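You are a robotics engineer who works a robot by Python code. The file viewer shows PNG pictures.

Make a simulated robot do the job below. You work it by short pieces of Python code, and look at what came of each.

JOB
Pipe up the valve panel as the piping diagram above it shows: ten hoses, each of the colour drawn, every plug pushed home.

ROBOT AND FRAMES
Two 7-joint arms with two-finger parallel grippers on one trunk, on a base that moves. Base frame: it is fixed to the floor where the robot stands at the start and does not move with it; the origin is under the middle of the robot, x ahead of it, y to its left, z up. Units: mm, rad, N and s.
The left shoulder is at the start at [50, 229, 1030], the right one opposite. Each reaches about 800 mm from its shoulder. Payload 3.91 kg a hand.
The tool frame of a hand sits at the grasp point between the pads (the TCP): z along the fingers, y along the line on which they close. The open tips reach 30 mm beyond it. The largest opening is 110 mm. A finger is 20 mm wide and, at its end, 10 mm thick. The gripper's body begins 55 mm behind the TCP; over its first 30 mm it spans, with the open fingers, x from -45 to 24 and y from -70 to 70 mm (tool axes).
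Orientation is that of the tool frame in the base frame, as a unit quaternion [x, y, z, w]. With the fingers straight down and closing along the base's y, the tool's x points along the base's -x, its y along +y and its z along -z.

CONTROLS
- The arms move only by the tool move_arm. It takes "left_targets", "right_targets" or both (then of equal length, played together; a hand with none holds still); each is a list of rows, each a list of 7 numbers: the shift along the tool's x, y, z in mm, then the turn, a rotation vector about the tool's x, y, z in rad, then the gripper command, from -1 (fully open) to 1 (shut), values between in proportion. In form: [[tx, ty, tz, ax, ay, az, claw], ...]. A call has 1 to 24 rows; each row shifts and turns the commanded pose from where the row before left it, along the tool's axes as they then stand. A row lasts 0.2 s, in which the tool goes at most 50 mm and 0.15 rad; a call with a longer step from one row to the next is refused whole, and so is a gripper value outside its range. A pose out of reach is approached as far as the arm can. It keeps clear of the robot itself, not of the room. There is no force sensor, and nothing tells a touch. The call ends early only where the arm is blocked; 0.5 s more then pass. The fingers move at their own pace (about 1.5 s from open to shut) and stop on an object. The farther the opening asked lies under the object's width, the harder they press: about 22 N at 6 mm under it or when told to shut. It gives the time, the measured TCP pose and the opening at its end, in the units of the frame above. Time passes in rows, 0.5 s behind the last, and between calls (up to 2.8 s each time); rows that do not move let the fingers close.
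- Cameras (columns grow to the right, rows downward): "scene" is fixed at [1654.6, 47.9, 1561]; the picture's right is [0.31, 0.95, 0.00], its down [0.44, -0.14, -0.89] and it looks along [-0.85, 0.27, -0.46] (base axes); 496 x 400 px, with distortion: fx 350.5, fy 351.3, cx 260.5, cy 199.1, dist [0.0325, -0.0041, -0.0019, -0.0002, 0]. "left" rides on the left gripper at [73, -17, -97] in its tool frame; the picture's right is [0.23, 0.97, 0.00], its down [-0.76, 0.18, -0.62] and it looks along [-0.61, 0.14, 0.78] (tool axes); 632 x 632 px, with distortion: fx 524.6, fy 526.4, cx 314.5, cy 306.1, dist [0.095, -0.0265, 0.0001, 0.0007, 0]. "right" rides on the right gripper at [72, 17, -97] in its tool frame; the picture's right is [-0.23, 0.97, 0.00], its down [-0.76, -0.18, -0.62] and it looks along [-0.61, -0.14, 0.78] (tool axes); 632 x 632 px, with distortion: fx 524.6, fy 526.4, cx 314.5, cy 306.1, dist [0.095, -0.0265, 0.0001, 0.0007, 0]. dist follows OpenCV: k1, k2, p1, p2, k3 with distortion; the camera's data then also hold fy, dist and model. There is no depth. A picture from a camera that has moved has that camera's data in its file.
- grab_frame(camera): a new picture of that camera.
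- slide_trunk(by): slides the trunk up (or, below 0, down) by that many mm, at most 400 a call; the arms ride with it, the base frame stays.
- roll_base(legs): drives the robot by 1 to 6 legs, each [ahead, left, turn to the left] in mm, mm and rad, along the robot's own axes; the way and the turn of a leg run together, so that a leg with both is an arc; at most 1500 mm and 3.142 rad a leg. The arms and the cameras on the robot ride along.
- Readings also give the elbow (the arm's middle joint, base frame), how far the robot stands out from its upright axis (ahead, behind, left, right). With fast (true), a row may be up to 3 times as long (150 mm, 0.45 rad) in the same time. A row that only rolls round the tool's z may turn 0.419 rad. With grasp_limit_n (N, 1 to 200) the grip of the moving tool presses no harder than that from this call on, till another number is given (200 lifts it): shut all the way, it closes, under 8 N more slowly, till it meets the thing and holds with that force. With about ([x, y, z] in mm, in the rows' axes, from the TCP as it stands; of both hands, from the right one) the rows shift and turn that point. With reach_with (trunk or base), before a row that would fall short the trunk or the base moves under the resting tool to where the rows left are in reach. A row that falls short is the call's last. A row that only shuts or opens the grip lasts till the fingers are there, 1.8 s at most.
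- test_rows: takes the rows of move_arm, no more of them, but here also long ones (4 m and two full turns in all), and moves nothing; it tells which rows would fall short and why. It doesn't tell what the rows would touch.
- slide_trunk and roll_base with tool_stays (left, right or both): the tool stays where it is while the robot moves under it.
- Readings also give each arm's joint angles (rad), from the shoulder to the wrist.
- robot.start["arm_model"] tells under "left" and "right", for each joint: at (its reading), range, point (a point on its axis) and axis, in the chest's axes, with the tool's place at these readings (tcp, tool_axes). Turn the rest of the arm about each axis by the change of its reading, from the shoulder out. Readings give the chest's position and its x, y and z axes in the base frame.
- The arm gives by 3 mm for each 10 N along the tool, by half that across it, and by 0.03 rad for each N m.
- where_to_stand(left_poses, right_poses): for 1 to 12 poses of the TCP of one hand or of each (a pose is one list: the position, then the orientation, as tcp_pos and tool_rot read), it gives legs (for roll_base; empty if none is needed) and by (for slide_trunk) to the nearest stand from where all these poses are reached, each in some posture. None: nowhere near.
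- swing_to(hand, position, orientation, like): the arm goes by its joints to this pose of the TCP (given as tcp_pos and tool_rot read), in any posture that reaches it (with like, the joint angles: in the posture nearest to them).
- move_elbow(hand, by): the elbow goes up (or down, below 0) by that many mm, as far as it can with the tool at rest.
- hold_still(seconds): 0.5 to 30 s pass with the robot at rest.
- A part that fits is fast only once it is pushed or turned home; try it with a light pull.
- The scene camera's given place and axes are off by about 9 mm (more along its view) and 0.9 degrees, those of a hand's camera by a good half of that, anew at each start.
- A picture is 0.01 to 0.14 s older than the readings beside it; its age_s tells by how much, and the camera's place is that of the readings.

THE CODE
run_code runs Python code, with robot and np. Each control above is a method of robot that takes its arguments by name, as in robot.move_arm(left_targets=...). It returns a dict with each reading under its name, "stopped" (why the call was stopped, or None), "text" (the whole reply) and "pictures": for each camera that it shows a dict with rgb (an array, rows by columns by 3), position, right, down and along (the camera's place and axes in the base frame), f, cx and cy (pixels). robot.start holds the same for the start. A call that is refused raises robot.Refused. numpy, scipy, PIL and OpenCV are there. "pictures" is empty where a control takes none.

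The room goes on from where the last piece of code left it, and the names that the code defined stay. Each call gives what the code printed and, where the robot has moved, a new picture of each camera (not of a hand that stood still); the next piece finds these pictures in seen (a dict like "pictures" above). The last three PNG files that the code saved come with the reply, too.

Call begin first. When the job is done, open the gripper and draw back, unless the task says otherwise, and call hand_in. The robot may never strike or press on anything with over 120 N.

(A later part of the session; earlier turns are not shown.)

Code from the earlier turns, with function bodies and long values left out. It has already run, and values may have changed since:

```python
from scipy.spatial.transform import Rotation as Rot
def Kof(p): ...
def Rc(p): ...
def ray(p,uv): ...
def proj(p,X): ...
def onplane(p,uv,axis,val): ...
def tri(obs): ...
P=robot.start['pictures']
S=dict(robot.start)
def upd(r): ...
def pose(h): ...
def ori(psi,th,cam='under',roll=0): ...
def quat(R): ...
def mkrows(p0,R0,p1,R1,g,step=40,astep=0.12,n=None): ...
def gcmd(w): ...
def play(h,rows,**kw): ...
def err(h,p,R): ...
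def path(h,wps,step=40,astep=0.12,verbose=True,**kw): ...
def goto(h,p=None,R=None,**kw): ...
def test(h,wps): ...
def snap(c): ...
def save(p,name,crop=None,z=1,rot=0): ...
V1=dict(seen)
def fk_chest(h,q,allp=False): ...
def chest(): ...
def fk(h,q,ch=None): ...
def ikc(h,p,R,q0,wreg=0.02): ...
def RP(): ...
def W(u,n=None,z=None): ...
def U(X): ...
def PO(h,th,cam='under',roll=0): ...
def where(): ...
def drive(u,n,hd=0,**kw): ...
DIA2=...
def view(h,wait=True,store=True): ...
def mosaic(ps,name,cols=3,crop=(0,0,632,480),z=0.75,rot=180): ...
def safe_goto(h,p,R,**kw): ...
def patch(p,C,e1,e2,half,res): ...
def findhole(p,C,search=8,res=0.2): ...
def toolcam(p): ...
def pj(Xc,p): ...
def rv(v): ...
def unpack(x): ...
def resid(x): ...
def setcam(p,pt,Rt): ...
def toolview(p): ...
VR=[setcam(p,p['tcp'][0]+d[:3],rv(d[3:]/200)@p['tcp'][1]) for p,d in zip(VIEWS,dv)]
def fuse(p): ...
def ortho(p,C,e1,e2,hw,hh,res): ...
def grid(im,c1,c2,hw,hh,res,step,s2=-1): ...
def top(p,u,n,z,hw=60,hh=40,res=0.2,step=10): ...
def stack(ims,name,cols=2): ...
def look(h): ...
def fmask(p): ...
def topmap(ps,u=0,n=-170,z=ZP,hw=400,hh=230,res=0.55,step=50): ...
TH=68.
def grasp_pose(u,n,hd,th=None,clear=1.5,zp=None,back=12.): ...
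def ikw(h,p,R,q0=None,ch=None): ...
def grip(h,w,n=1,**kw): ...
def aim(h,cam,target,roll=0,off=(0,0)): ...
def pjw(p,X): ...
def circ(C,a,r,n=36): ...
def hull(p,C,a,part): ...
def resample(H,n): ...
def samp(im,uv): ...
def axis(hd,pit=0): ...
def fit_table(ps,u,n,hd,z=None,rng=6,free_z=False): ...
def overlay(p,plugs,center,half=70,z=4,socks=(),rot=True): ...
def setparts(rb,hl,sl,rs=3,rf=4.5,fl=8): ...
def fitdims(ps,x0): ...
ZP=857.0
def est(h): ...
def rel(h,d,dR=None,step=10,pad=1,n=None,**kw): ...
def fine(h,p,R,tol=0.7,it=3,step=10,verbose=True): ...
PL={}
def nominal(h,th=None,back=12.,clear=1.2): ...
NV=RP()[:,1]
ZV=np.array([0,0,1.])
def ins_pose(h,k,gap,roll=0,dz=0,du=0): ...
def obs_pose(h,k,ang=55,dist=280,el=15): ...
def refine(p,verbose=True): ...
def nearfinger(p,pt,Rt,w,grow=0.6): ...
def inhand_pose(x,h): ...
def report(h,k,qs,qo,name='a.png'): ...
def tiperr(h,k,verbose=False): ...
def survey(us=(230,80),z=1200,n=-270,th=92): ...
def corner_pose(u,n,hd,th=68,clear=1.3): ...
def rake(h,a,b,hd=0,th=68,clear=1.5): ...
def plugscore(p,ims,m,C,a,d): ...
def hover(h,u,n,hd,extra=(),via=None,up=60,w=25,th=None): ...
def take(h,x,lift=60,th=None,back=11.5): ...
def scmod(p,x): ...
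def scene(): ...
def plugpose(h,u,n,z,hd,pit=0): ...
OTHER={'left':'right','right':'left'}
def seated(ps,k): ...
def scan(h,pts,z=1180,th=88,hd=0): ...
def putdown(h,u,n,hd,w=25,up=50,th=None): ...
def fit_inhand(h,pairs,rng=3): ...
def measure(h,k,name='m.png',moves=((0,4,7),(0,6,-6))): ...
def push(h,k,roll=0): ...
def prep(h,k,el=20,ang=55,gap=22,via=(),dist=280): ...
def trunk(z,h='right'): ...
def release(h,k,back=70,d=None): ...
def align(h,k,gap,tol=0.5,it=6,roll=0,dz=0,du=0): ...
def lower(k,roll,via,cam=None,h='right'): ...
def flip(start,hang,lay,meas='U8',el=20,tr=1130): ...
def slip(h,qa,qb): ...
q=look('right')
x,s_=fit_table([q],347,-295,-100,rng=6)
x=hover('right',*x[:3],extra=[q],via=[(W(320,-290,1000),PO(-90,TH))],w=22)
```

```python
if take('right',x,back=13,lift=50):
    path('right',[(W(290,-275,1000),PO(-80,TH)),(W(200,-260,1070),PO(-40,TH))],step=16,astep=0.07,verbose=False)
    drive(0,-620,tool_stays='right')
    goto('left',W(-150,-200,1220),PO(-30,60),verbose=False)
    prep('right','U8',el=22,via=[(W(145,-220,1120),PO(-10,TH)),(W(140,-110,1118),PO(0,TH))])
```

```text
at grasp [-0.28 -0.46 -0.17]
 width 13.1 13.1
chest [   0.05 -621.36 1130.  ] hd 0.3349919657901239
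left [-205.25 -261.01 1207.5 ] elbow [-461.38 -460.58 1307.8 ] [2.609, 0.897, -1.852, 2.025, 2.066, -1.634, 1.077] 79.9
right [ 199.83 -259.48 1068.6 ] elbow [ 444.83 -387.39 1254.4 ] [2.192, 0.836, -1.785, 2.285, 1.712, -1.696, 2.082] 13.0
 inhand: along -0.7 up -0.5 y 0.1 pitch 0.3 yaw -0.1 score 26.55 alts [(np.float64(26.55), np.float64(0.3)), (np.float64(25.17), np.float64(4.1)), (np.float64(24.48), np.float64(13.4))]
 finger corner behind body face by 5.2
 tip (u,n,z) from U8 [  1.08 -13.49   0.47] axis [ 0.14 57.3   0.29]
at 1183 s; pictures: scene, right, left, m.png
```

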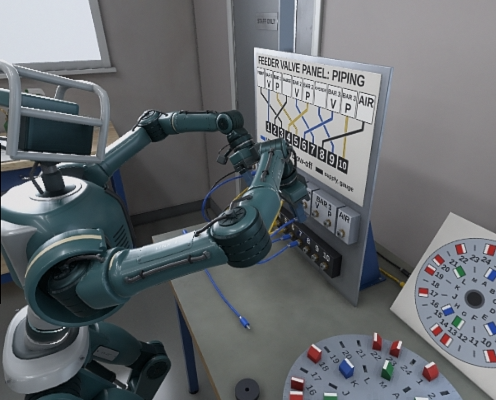

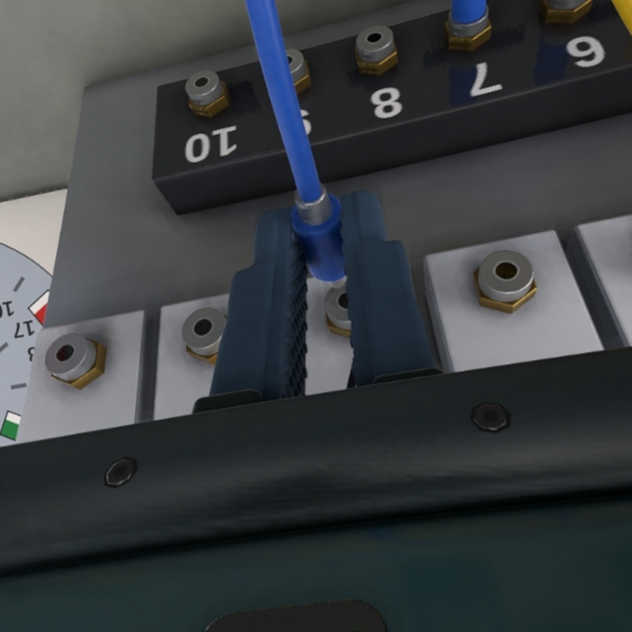

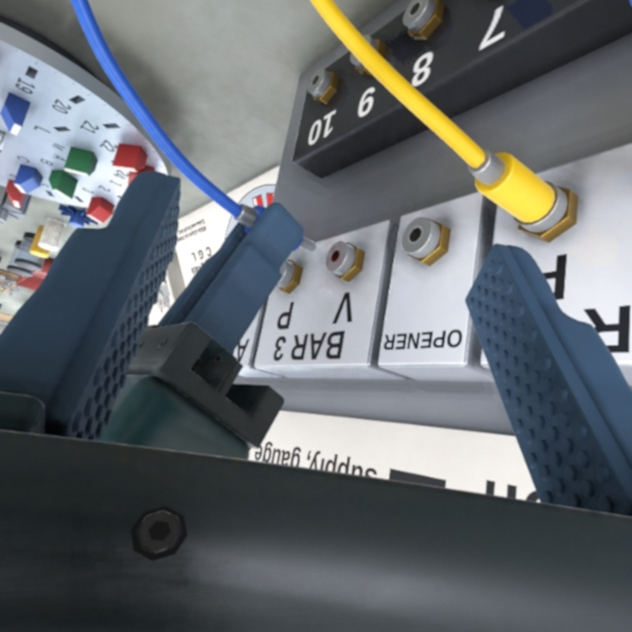

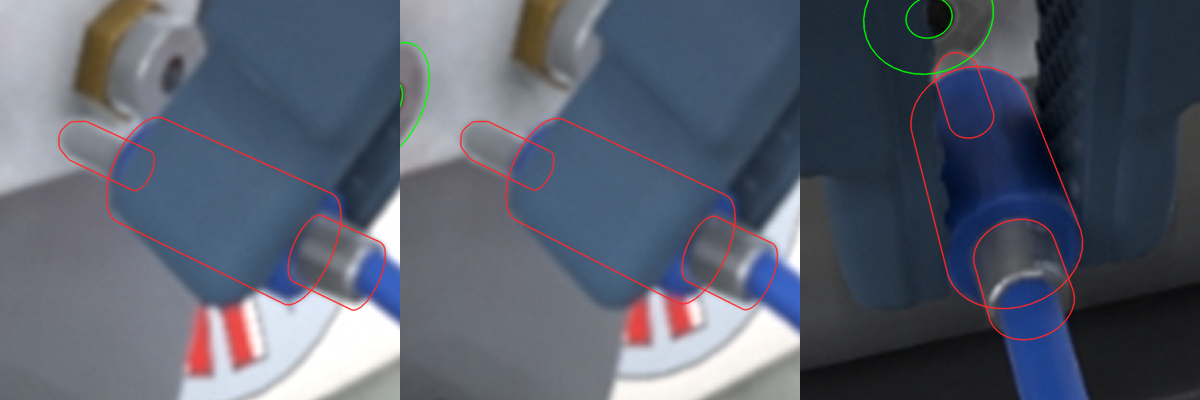

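```python
if push('right','U8'):
    release('right','U8')
    goto('left',W(-200,-240,1200),PO(0,68),verbose=False)
    goto('right',W(200,-250,1180),PO(0,70),verbose=False)
    drive(0,-720)
    goto('right',W(170,-270,1040),PO(0,TH),verbose=False)
    rake('right',(160,-242),(160,-305))
    goto('right',W(200,-280,1150),PO(0,80),verbose=False)
    goto('left',W(-200,-275,1060),PO(0,TH),verbose=False)
    rake('left',(-195,-255),(-195,-310))
    goto('left',W(-150,-370,1180),PO(0,86),verbose=False);grip('left',110)
    goto('right',W(160,-370,1180),PO(0,86),verbose=False);grip('right',110)
    MP=[look('left'),look('right')]
    save(topmap(MP,u=20,n=-270,hw=380,hh=130,res=0.6),'a.png')
```

```text
align [1.1, 0.4] [-0.26 -3.1  -0.26]
 push 5.5 [-0.16  3.74 -0.22] (0, 0, 0.99)
 push 10.5 [-0.2   7.53 -0.28] (0, 0, 0.99)
 push 14.5 [-0.2   9.18 -0.25] (0, 0, 0.98)
 push 17.5 [-0.17 13.29 -0.28] (0, 0, 0.99)
 push 19.5 [-0.18 13.64 -0.26] (0, 0, 0.99)
 pull 10.8 [-0.15 13.59 -0.11] (0, 0, 0.99)
U8 gap to socket -0.8 -1.3
chest [  -0.39 -721.16 1131.3 ] hd 0.23043944068351152
left [-201.5  -339.09 1202.5 ] elbow [-456.58 -556.76 1309.7 ] [2.597, 0.864, -1.894, 2.005, 2.007, -1.569, 1.07] 79.9
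right [ 199.66 -348.69 1179.8 ] elbow [ 464.05 -513.54 1260.5 ] [2.276, 0.93, -1.548, 2.082, 1.906, -1.738, 1.19] 23.6
down [-1.    1.55 -0.11]
down [ 2.14 -0.06 -0.68]
left at [657.7, 18.8, 1176.1] err [ 0.85 -2.16 -3.9 ] [ 0.08 -0.15 -0.13] w 0.2
at 1236 s; pictures: scene, right, left, s.png, a.png
```

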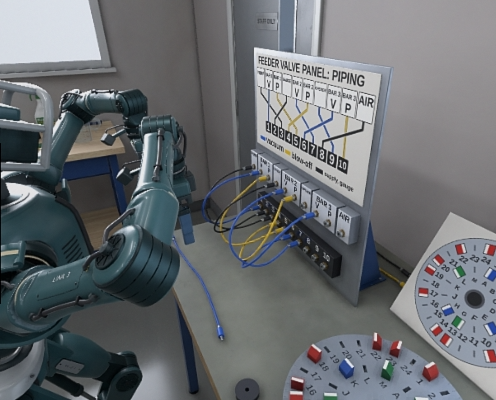

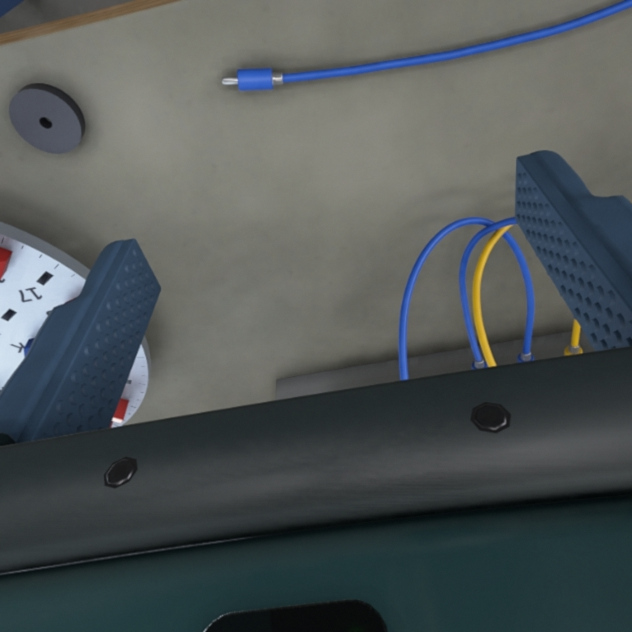

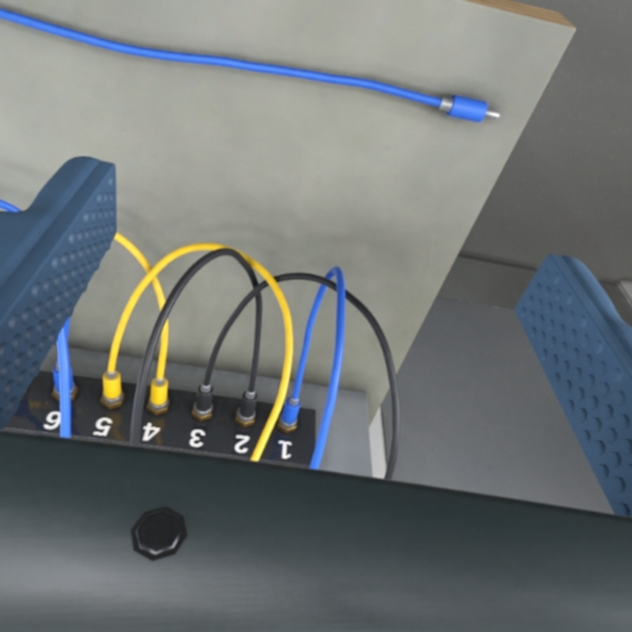

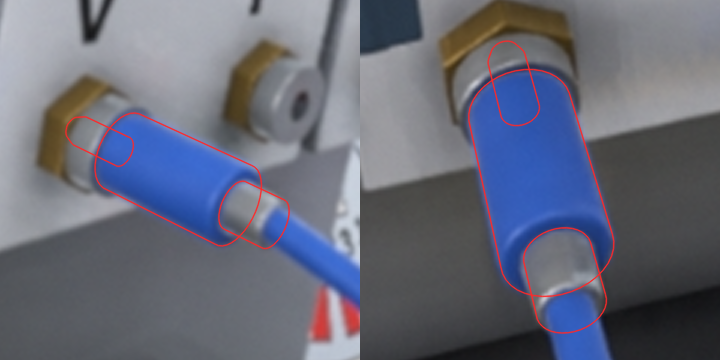

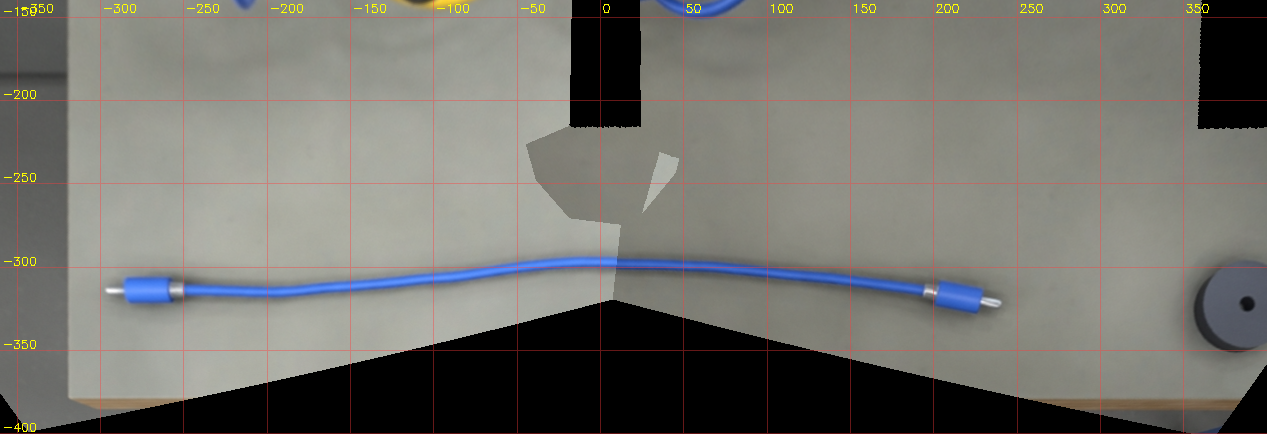

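```python
goto('left',W(-150,-370,1170),PO(0,75),verbose=False);goto('right',W(160,-370,1170),PO(0,75),verbose=False)
print(S['stands out'])
drive(-780,-760,-90)
drive(-760,-230,-90)
print(S['stands out'])
```

```text
[380.0, 295.0, 493.0, 500.0]
chest [-781.53 -759.15 1131.9 ] hd -91.53038724561074
left [-425.41 -619.91 1170.3 ] elbow [-565.56 -334.95 1313.9 ] [2.454, 0.764, -1.758, 2.068, 2.077, -1.588, 1.264] 109.9
right [-435.23 -927.35 1172.8 ] elbow [ -567.05 -1204.24  1278.4 ] [2.267, 0.812, -1.532, 2.077, 2.005, -1.724, 1.311] 109.6
chest [-757.29 -233.53 1131.  ] hd -90.48265649163574
left [-404.29  -87.21 1170.1 ] elbow [-548.12  195.61 1315.2 ] [2.454, 0.764, -1.758, 2.068, 2.077, -1.588, 1.264] 109.9
right [-407.07 -394.97 1172.8 ] elbow [-538.26 -674.19 1279.9 ] [2.267, 0.812, -1.532, 2.077, 2.005, -1.726, 1.311] 109.6
[381.0, 295.0, 493.0, 499.0]
at 1255 s; pictures: scene, right, left
```

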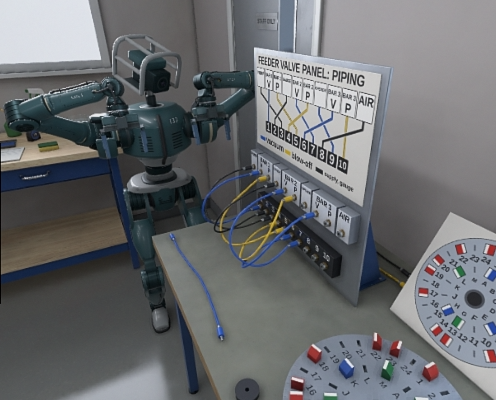

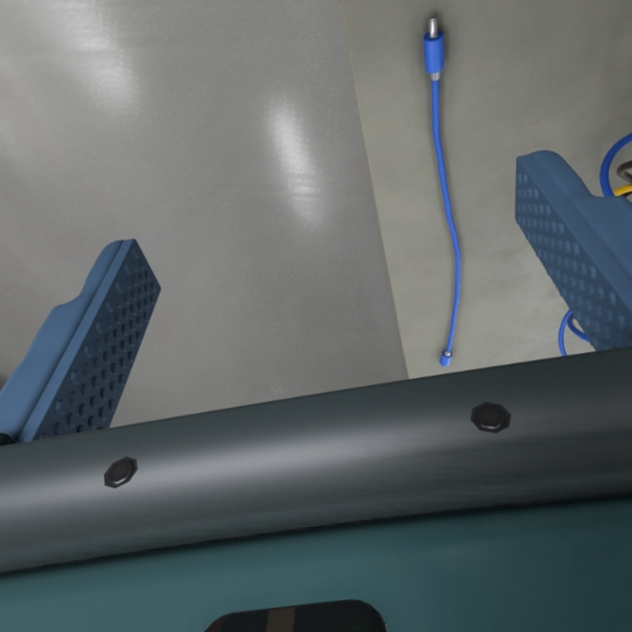

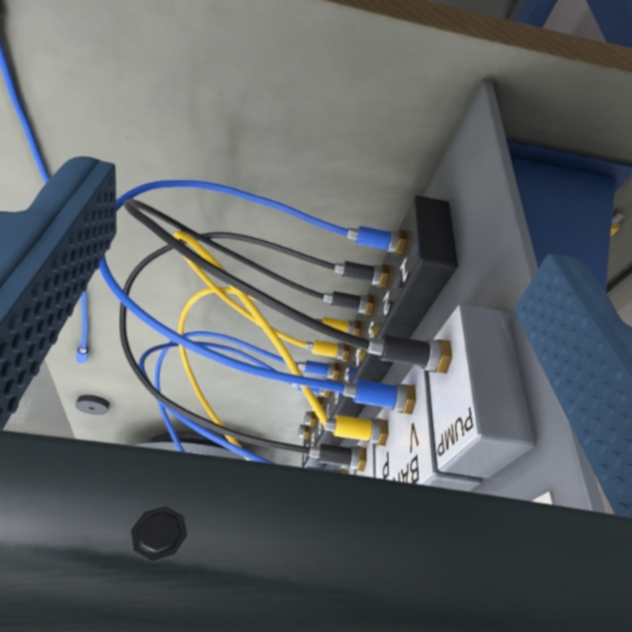

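```python
d2=dict(DIA2);d2['hand']='left';d2=setcam(d2,*toolcam(d2))
X,r_=tri([(d2,(599,249)),(VR[12],(507,377))]);print('handle mount',U(X),r_)
v1=dict(V1['left']);v1['hand']='left';v1['w']=110;v1=setcam(v1,*toolcam(v1))
v0=dict(P['left']);v0['hand']='left';v0['w']=110;v0=setcam(v0,*toolcam(v0))
print('table corner',U(onplane(v1,(492,112),2,849)))
for uv in [(462,5),(440,100),(412,215)]: print('wall',U(onplane(v0,uv,2,0)))
print('bracket',U(onplane(v1,(314,156),2,855)),U(onplane(v1,(122,103),2,855)))
print('yellow',U(onplane(v1,(314,232),2,ZP)),'black',U(onplane(v1,(403,214),2,ZP)))
save(top(v1,-100,230,ZP,250,130,0.5,step=50),'a.png')
for (u,n,z,hd,th) in[(-420,120,1100,-75,75),(-330,270,1050,-90,80),(-215,300,885,-90,80),(-400,280,1385,-90,45)]:
    print((u,n,z),*ikw('left',W(u,n,z),PO(hd,th)))
```

```text
handle mount [  98.2  -758.63 1282.41] [40.6, 40.6]
table corner [-324.53  318.65  849.  ]
wall [-309.47  395.86    0.  ]
wall [-148.67  394.06    0.  ]
wall [107.23 387.07   0.  ]
bracket [-255.13  201.31  855.  ] [-254.06   54.01  855.  ]
yellow [-181.37  222.35  857.  ] black [-224.23  290.89  857.  ]
(-420, 120, 1100) [ 2.28  1.47 -1.71  2.23  1.75 -1.84  1.03] 0.1 0.0 0.17 [-662.4   301.13 1161.49]
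(-330, 270, 1050) [ 2.    1.45 -1.71  1.61  1.6  -1.68  0.17] 0.0 0.0 0.33 [-649.93  299.92 1151.99]
(-215, 300, 885) [ 1.4   1.09 -1.5   1.01  1.56 -1.29 -0.07] 0.0 0.0 0.72 [-544.14  259.27 1105.14]
(-400, 280, 1385) [ 2.69  1.23 -1.52  1.29  1.57 -1.96  0.07] 0.2 0.1 0.05 [-650.66  279.95 1241.8 ]
at 1255 s; pictures: a.png
```

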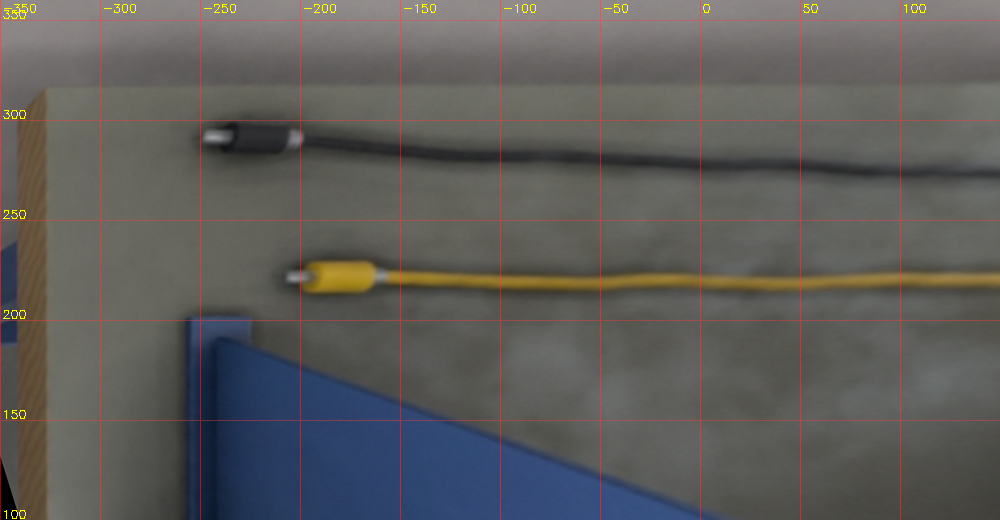

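```python
def onn(p,uv,n):
    o,d=ray(p,uv);return U(o+d*(n-U(o)[1])/(d@NV))
for n in(395,420):
    print(n,onn(d2,(599,249),n),onn(VR[12],(507,377),n))
for n in(340,360): print('bar',n,onn(d2,(620,262),n),onn(d2,(631,200),n),onn(VR[12],(519,358),n))
save(VR[12],'a.png',crop=(400,250,632,500),z=2.5,rot=180)
```

```text
395 [-519.04  395.   1249.95] [-526.64  395.    942.33]
420 [-531.48  420.   1249.01] [-541.15  420.    935.11]
bar 340 [-522.77  340.   1263.38] [-511.4   340.   1183.54] [-511.68  340.    930.11]
bar 360 [-533.57  360.   1262.94] [-521.89  360.   1180.92] [-523.85  360.    923.41]
at 1255 s; pictures: a.png
```

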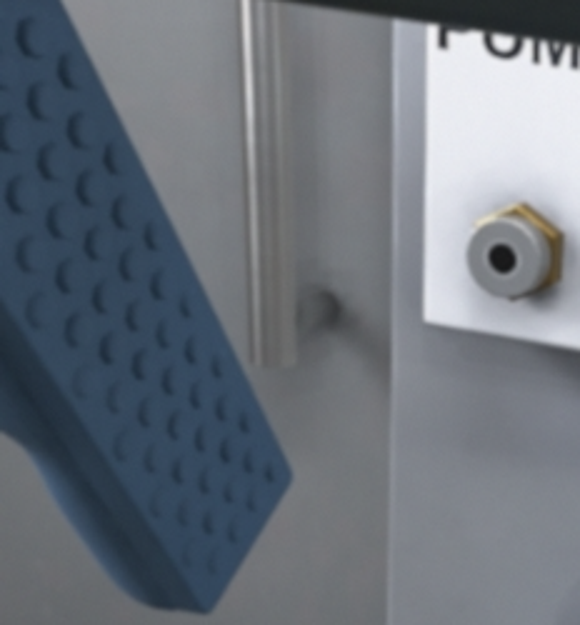

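```python
drive(-710,-300,-75)
def stepwise(h,wps,nmax=275,step=25,astep=0.08):
    for p,R in wps:
        t=test(h,[(p,R)])
        if 'every' not in t: print(t);return False
        p0,R0=pose(h);k=int(np.ceil(max(np.linalg.norm(p-p0)/90,np.linalg.norm(Rot.from_matrix(R@R0.T).as_rotvec())/0.35)))
        for i in range(1,k+1):
            r=goto(h,p0+(p-p0)*i/k,rv(Rot.from_matrix(R@R0.T).as_rotvec()*i/k)@R0,step=step,astep=astep,verbose=False)
            el=U(S[h+'_elbow'])
            if el[1]>nmax or r['stopped']: print('elbow',el);return False
        print('at',U(pose(h)[0]),'elbow',el)
    return True
stepwise('left',[(W(-410,130,1100),PO(-75,75)),(W(-330,260,1040),PO(-88,80))])
qb=look('left');x,s_=fit_table([qb],-224,291,87,rng=6);print(x,s_)
save(top(qb,-180,260,ZP,110,75,0.3),'a.png')
```

```text
chest [-711.36 -299.36 1130.4 ] hd -74.95931490195919
left [-409.42  -63.7  1170.3 ] elbow [-626.86  165.73 1309.9 ] [2.454, 0.766, -1.758, 2.07, 2.077, -1.588, 1.264] 109.9
right [-329.5  -362.88 1172.2 ] elbow [-378.62 -666.53 1278.2 ] [2.267, 0.81, -1.534, 2.077, 2.005, -1.726, 1.311] 109.6
at [-408.88  128.05 1098.5 ] elbow [-718.97  241.1  1194.4 ]
at [-327.75  260.35 1040.3 ] elbow [-660.99  231.27 1200.2 ]
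[-224.92  291.05   87.34  857.      0.  ] 5.373581886291504
at 1263 s; pictures: scene, right, left, a.png
```

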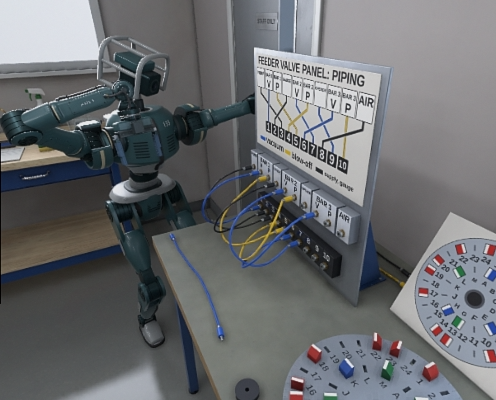

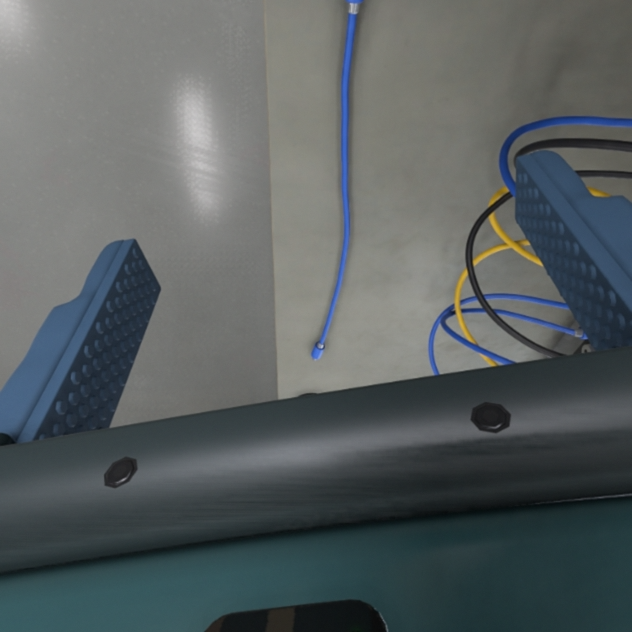

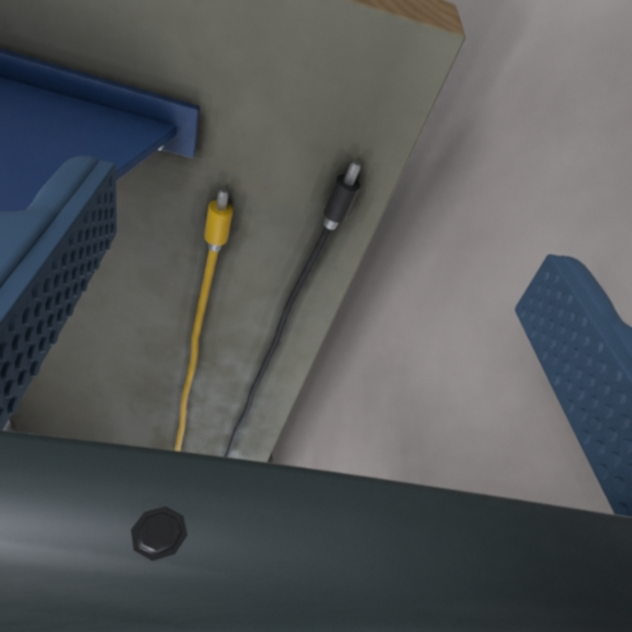

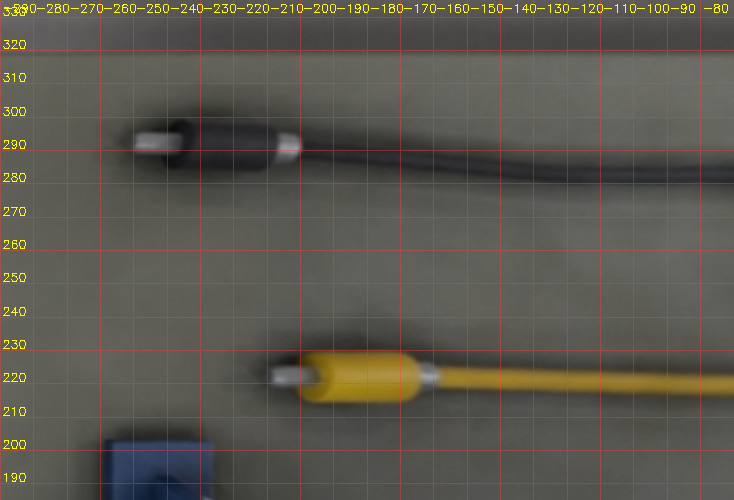

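```python
def backpick(x,th=75):
    h='left';grip(h,26);hd=x[2]-180
    pg,Rg=grasp_pose(x[0],x[1],hd,th=th,clear=1.2,back=8.5)
    t=test(h,[(pg+[0,0,70],Rg),(pg,Rg)])
    if 'every' not in t: print(t);return False
    if not stepwise(h,[(pg+[0,0,70],Rg)]): return False
    y=x.copy();y[2]=hd
    return take(h,y,th=th,back=8.5)
ok=backpick(x)
if ok:
    stepwise('left',[(W(-245,278,1080),PO(-90,75))],step=16)
    trunk(1275,'left');where()
    stepwise('left',[(W(-260,262,1385),PO(-90,70))],step=14)
```

```text
at [-234.27  291.81  950.3 ] elbow [-567.49  202.37 1162.5 ]
 at grasp [-0.67 -0.91  0.16]
 width 12.9 12.9
at [-245.08  275.62 1079.5 ] elbow [-583.39  201.17 1213.  ]
chest [-710.73 -299.87 1273.5 ] hd -74.97968786899
left [-244.92  276.   1079.2 ] elbow [-586.83  211.86 1299.5 ] [1.723, 0.911, -1.895, 1.051, 1.798, -1.183, -0.164] 12.9
right [-330.83 -362.36 1310.5 ] elbow [-378.95 -668.6  1419.5 ] [2.258, 0.813, -1.534, 2.086, 1.998, -1.721, 1.314] 109.6
at [-259.82  262.7  1382.2 ] elbow [-571.54  168.99 1417.2 ]
at 1286 s; pictures: scene, right, left
```

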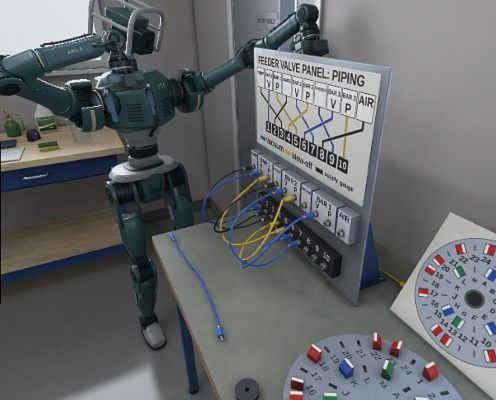

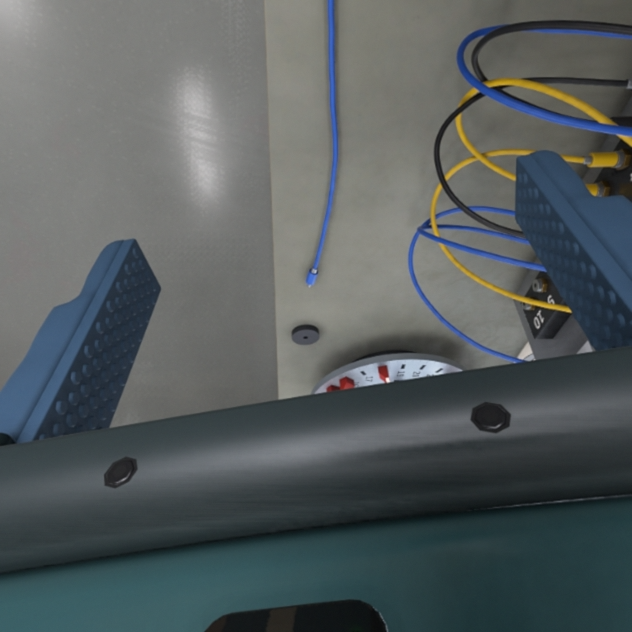

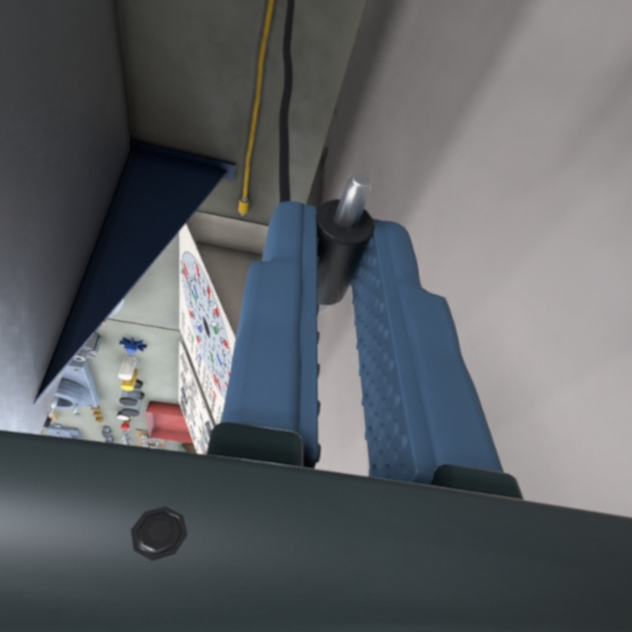

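```python
def body(ahead,left,z,hd,th):
    c,R=chest();a=np.degrees(np.arctan2(R[1,0],R[0,0]));p=c+R@np.array([ahead,left,0.]);p[2]=z;return p,ori(a+hd,th)
rel('left',ZV*15,step=8)
drive(-970,-300,-75)
stepwise('left',[body(400,200,1400,-10,68)],step=14,astep=0.06)
```

```text
chest [-970.13 -301.21 1276.3 ] hd -74.76442295826718
left [-522.19  263.65 1397.  ] elbow [-825.48  154.41 1425.4 ] [2.197, 0.654, -1.758, 0.592, 1.792, -1.761, -0.297] 12.9
right [-588.82 -363.73 1311.8 ] elbow [-635.87 -669.03 1418.2 ] [2.255, 0.817, -1.536, 2.093, 1.993, -1.716, 1.318] 109.6
at [-637.96   -2.85 1400.2 ] elbow [-895.8   178.78 1445.4 ]
at 1301 s; pictures: scene, right, left
```

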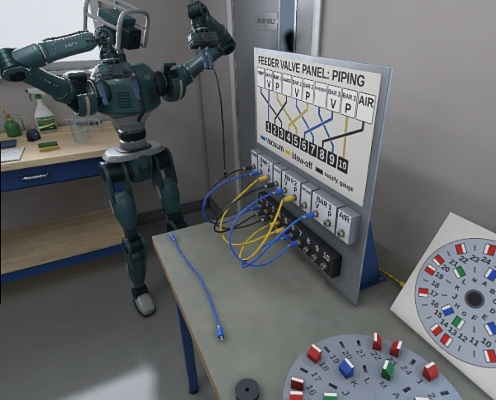

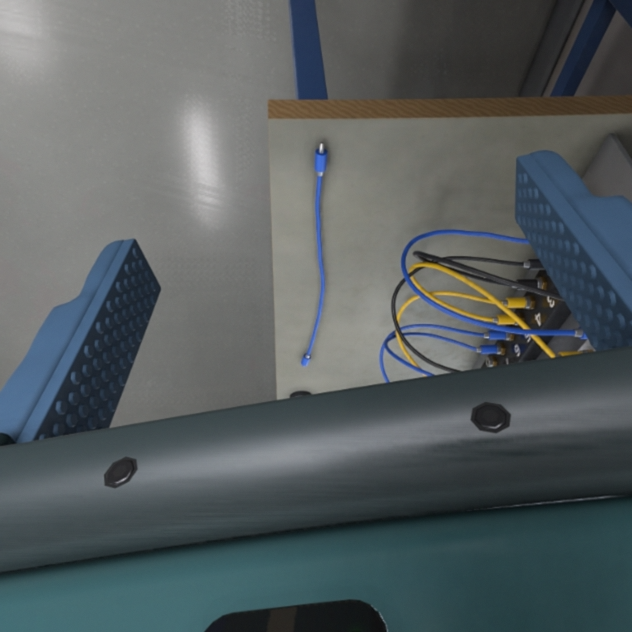

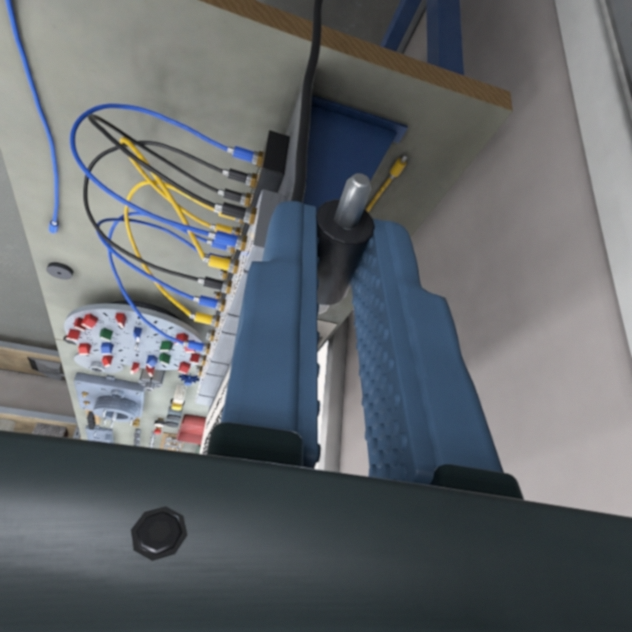

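```python
drive(-850,-950,0)
drive(30,-950,0)
goto('right',*body(330,-300,1300,0,70),verbose=False)
drive(30,-760,0)
wp=[(W(-30,-330,1400),PO(-50,68)),(W(150,-258,1400),PO(-90,68))]
lay=[(W(150,-258,1352),PO(-90,68)),(W(70,-258,1325),PO(-90,68)),(W(-50,-258,1240),PO(-90,68)),(W(-160,-260,1120),PO(-90,70)),(W(-240,-264,980),PO(-90,75)),(W(-280,-266,900),PO(-90,75))]
print(test('left',wp+lay))
```

```text
chest [-849.96 -935.32 1275.6 ] hd 1.038624933563625
left [-1059.31  -539.07  1400.9 ] elbow [-1301.3   -750.24  1444.7 ] [2.433, 0.841, -1.623, 1.798, 1.995, -1.74, 0.843] 12.9
right [-698.34 -581.3  1311.4 ] elbow [-416.21 -703.83 1419.8 ] [2.257, 0.817, -1.536, 2.091, 1.995, -1.717, 1.316] 109.6
chest [  33.79 -953.32 1275.7 ] hd 0.6317074618611116
left [-171.72 -555.16 1400.7 ] elbow [-416.91 -765.5  1444.8 ] [2.433, 0.841, -1.623, 1.798, 1.995, -1.74, 0.843] 12.9
right [ 189.74 -600.71 1310.6 ] elbow [ 470.81 -720.95 1420.2 ] [2.257, 0.817, -1.536, 2.091, 1.995, -1.717, 1.316] 109.6
chest [  31.41 -755.84 1275.  ] hd 0.7183456074366745
left [-175.28 -358.7  1399.  ] elbow [-418.74 -569.63 1443.5 ] [2.433, 0.841, -1.623, 1.798, 1.995, -1.74, 0.843] 12.9
right [ 325.95 -423.78 1299.2 ] elbow [ 553.63 -627.3  1336.  ] [2.234, 1.321, -1.468, 2.238, 1.892, -1.838, 0.962] 109.6
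every row is in reach
at 1327 s; pictures: scene, right, left
```

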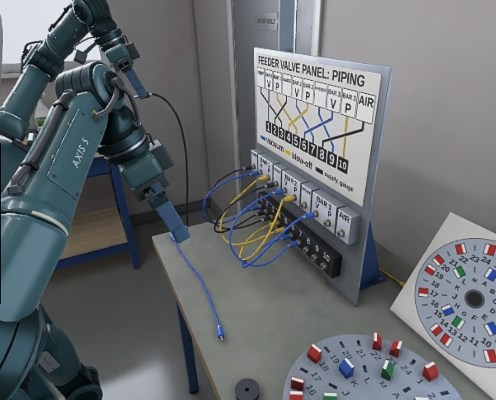

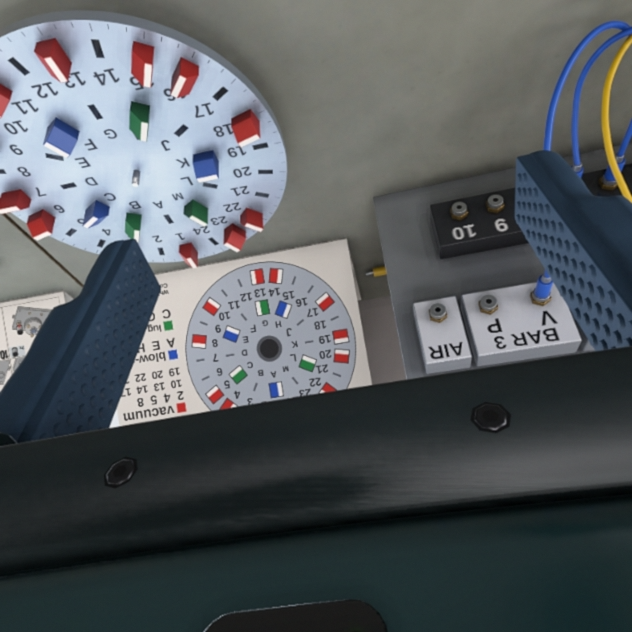

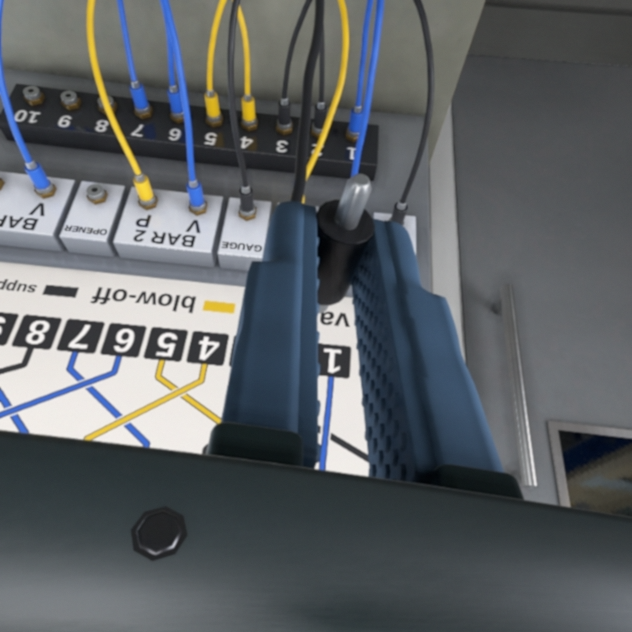

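```python
path('left',wp,step=10,astep=0.05,verbose=False)
safe_goto('right',W(330,-430,1130),PO(25,75),verbose=False)
upd(robot.hold_still(seconds=8))
q=look('right');s1=scene()
```

```text
at 1351 s; pictures: scene, right, left
```

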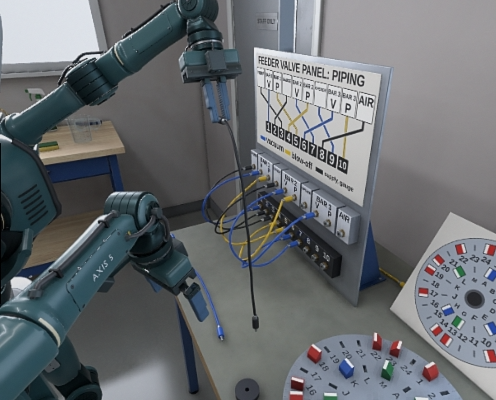

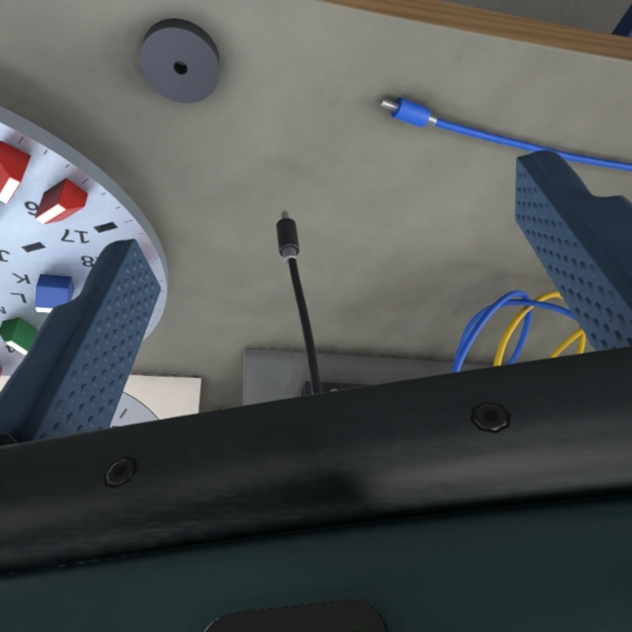

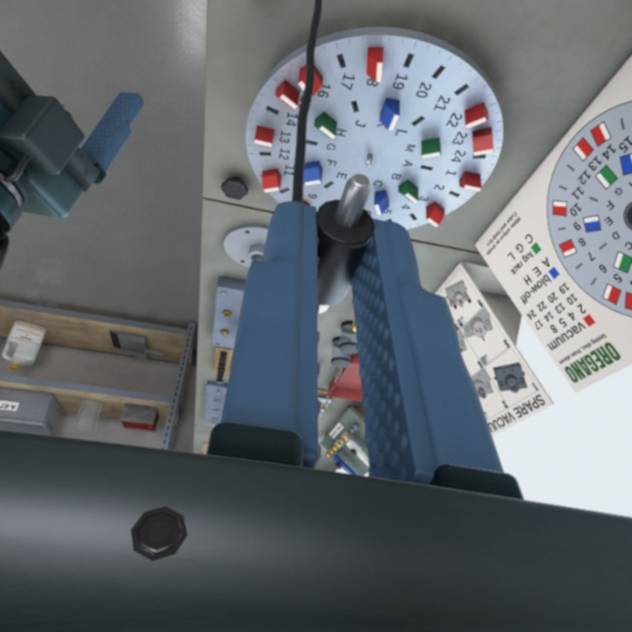

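```python
X,r_=tri([(q,(285,212)),(s1,(255.5,330))]);T=U(X);print(T,r_)
def laystrip(T,n_end=-262,u_end=-270):
    p0=U(pose('left')[0]);dz=T[2]-849;du=245-T[0];dn=n_end-T[1]
    s=p0+[du,dn*0.7,0];print('start',s)
    path('left',[(W(s),PO(-90,68))],step=6,verbose=False);upd(robot.hold_still(seconds=3))
    z0=s[2]-dz-3
    lay=[(W(s[0],s[1],z0),PO(-90,68)),(W(s[0]-70,s[1],z0-30),PO(-90,68)),(W(-70,n_end,1225),PO(-90,68)),(W(-170,n_end,1110),PO(-90,70)),(W(-245,n_end,975),PO(-90,75)),(W(u_end-8,n_end,905),PO(-90,75))]
    t=test('left',lay)
    if 'every' not in t: print(t);return False
    path('left',lay,step=14,astep=0.06,verbose=False);return True
if laystrip(T):
    s2=scene()
    putdown('left',-270,-262,-90,th=75,up=70)
    trunk(1130,'both')
    goto('left',W(-170,-350,1180),PO(0,86),verbose=False);grip('left',110)
    goto('right',W(170,-350,1180),PO(0,86),verbose=False)
    MP=[look('left'),look('right')]
    save(topmap(MP,u=20,n=-260,hw=380,hh=130,res=0.6),'a.png')
```

```text
[ 303.75 -258.69  919.66] [0.7, 0.7]
start [  92.25 -261.24 1400.4 ]
left at [514.8, 103.5, 905.5] err [ 1.47 -3.77  0.5 ] [-0.13 -0.23 -0.13] w 12.9
at 1387 s; pictures: scene, right, left, a.png
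```

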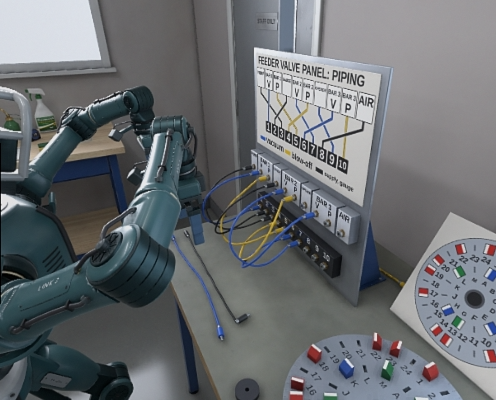

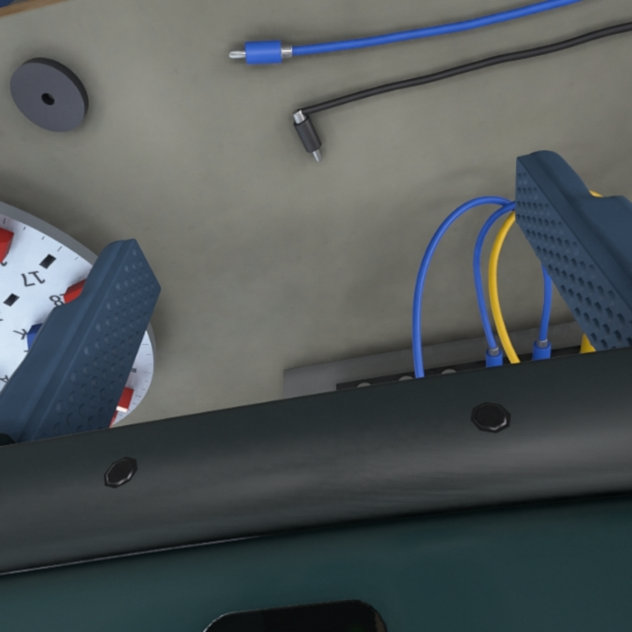

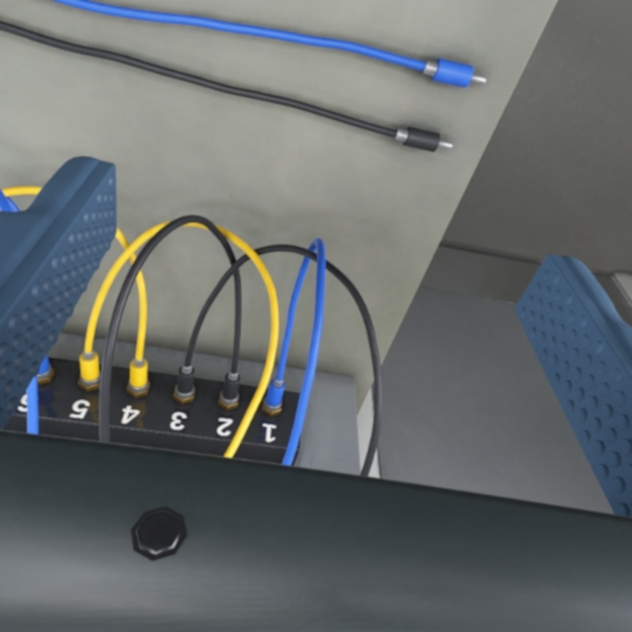

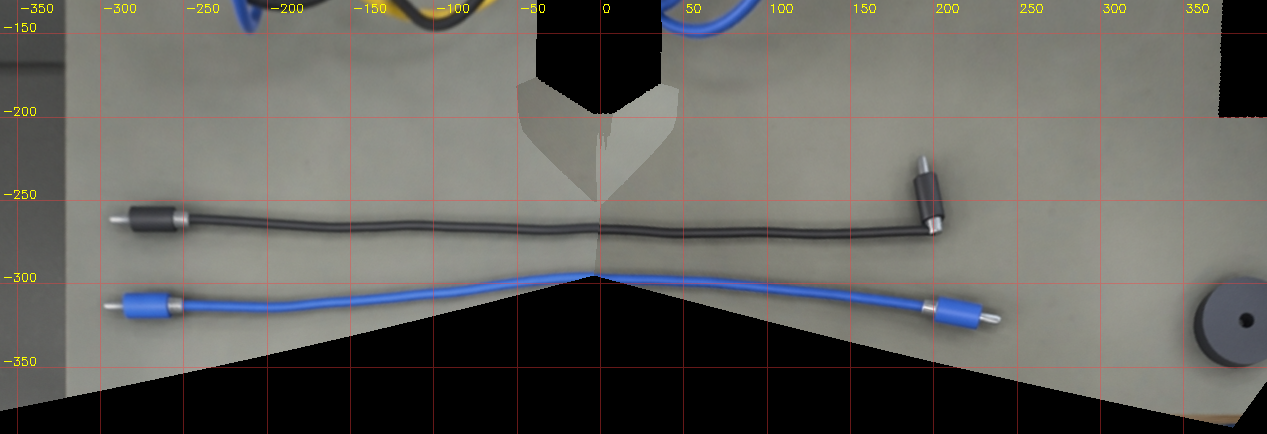

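```python
drive(30,-640)
goto('right',W(215,-290,1020),PO(10,TH),verbose=False)
x=hover('right',197,-247,10,extra=[MP[1]])
def airmeasure(h,cam,name='m.png'):
    o=OTHER[h];pt,Rt=pose(h);C=pt+Rt@PL[h][0];nom=PL[h]
    if abs(S[o+'_width']-80)>5: grip(o,80)
    if not safe_goto(o,*aim(o,cam,C),verbose=False): return False
    pairs=[]
    for i,m in enumerate([None,(0,0,6),(0,0,-6)]):
        if m: rel(h,np.array(m,float),step=6);rel(o,np.array(m,float)*-0.5,step=6)
        qo=look(o);qs=look(h);pairs.append((qo,qs['tool']))
    pairs.append((qs,qs['tool']))
    c,a=fit_inhand(h,pairs);PL[h]=(c,a);ims=[]
    for q,(pt,Rt) in pairs[-3:]:
        own=q['hand']==h;hf=75 if own else 52
        ims.append(overlay(q,[(pt+Rt@c,Rt@a)],pt+Rt@(c+a*(-3 if own else 4)),half=hf,z=200/hf))
    stack(ims,name,cols=3);return nom
if x is not None and take('right',x,back=12.5):
    goto('right',W(205,-275,965),PO(-15,TH),step=14,verbose=False)
    nom=airmeasure('right',W(-70,-300,1040))
```

```text
chest [  30.11 -641.69 1130.3 ] hd 0.7127006730971885
left [-169.81 -235.2  1179.3 ] elbow [-404.81 -402.93 1266.3 ] [2.176, 0.775, -1.573, 1.756, 2.025, -1.861, 1.035] 109.9
right [ 167.84 -234.79 1178.3 ] elbow [ 426.97 -374.39 1280.8 ] [2.19, 0.651, -1.585, 1.738, 2.068, -1.806, 1.162] 109.6
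plug [ 197.55 -249.44   11.08  857.      0.  ] 6.42
 at grasp [-0.16 -0.47 -0.29]
 width 12.9 12.9
 inhand: along -1.0 up 0.1 y 0.3 pitch 0.2 yaw 0.2 score 27.42 alts [(np.float64(27.42), np.float64(0.3)), (np.float64(27.39), np.float64(0.2)), (np.float64(27.32), np.float64(0.7))]
 finger corner behind body face by 4.5
at 1412 s; pictures: scene, right, left, h.png, m.png
```

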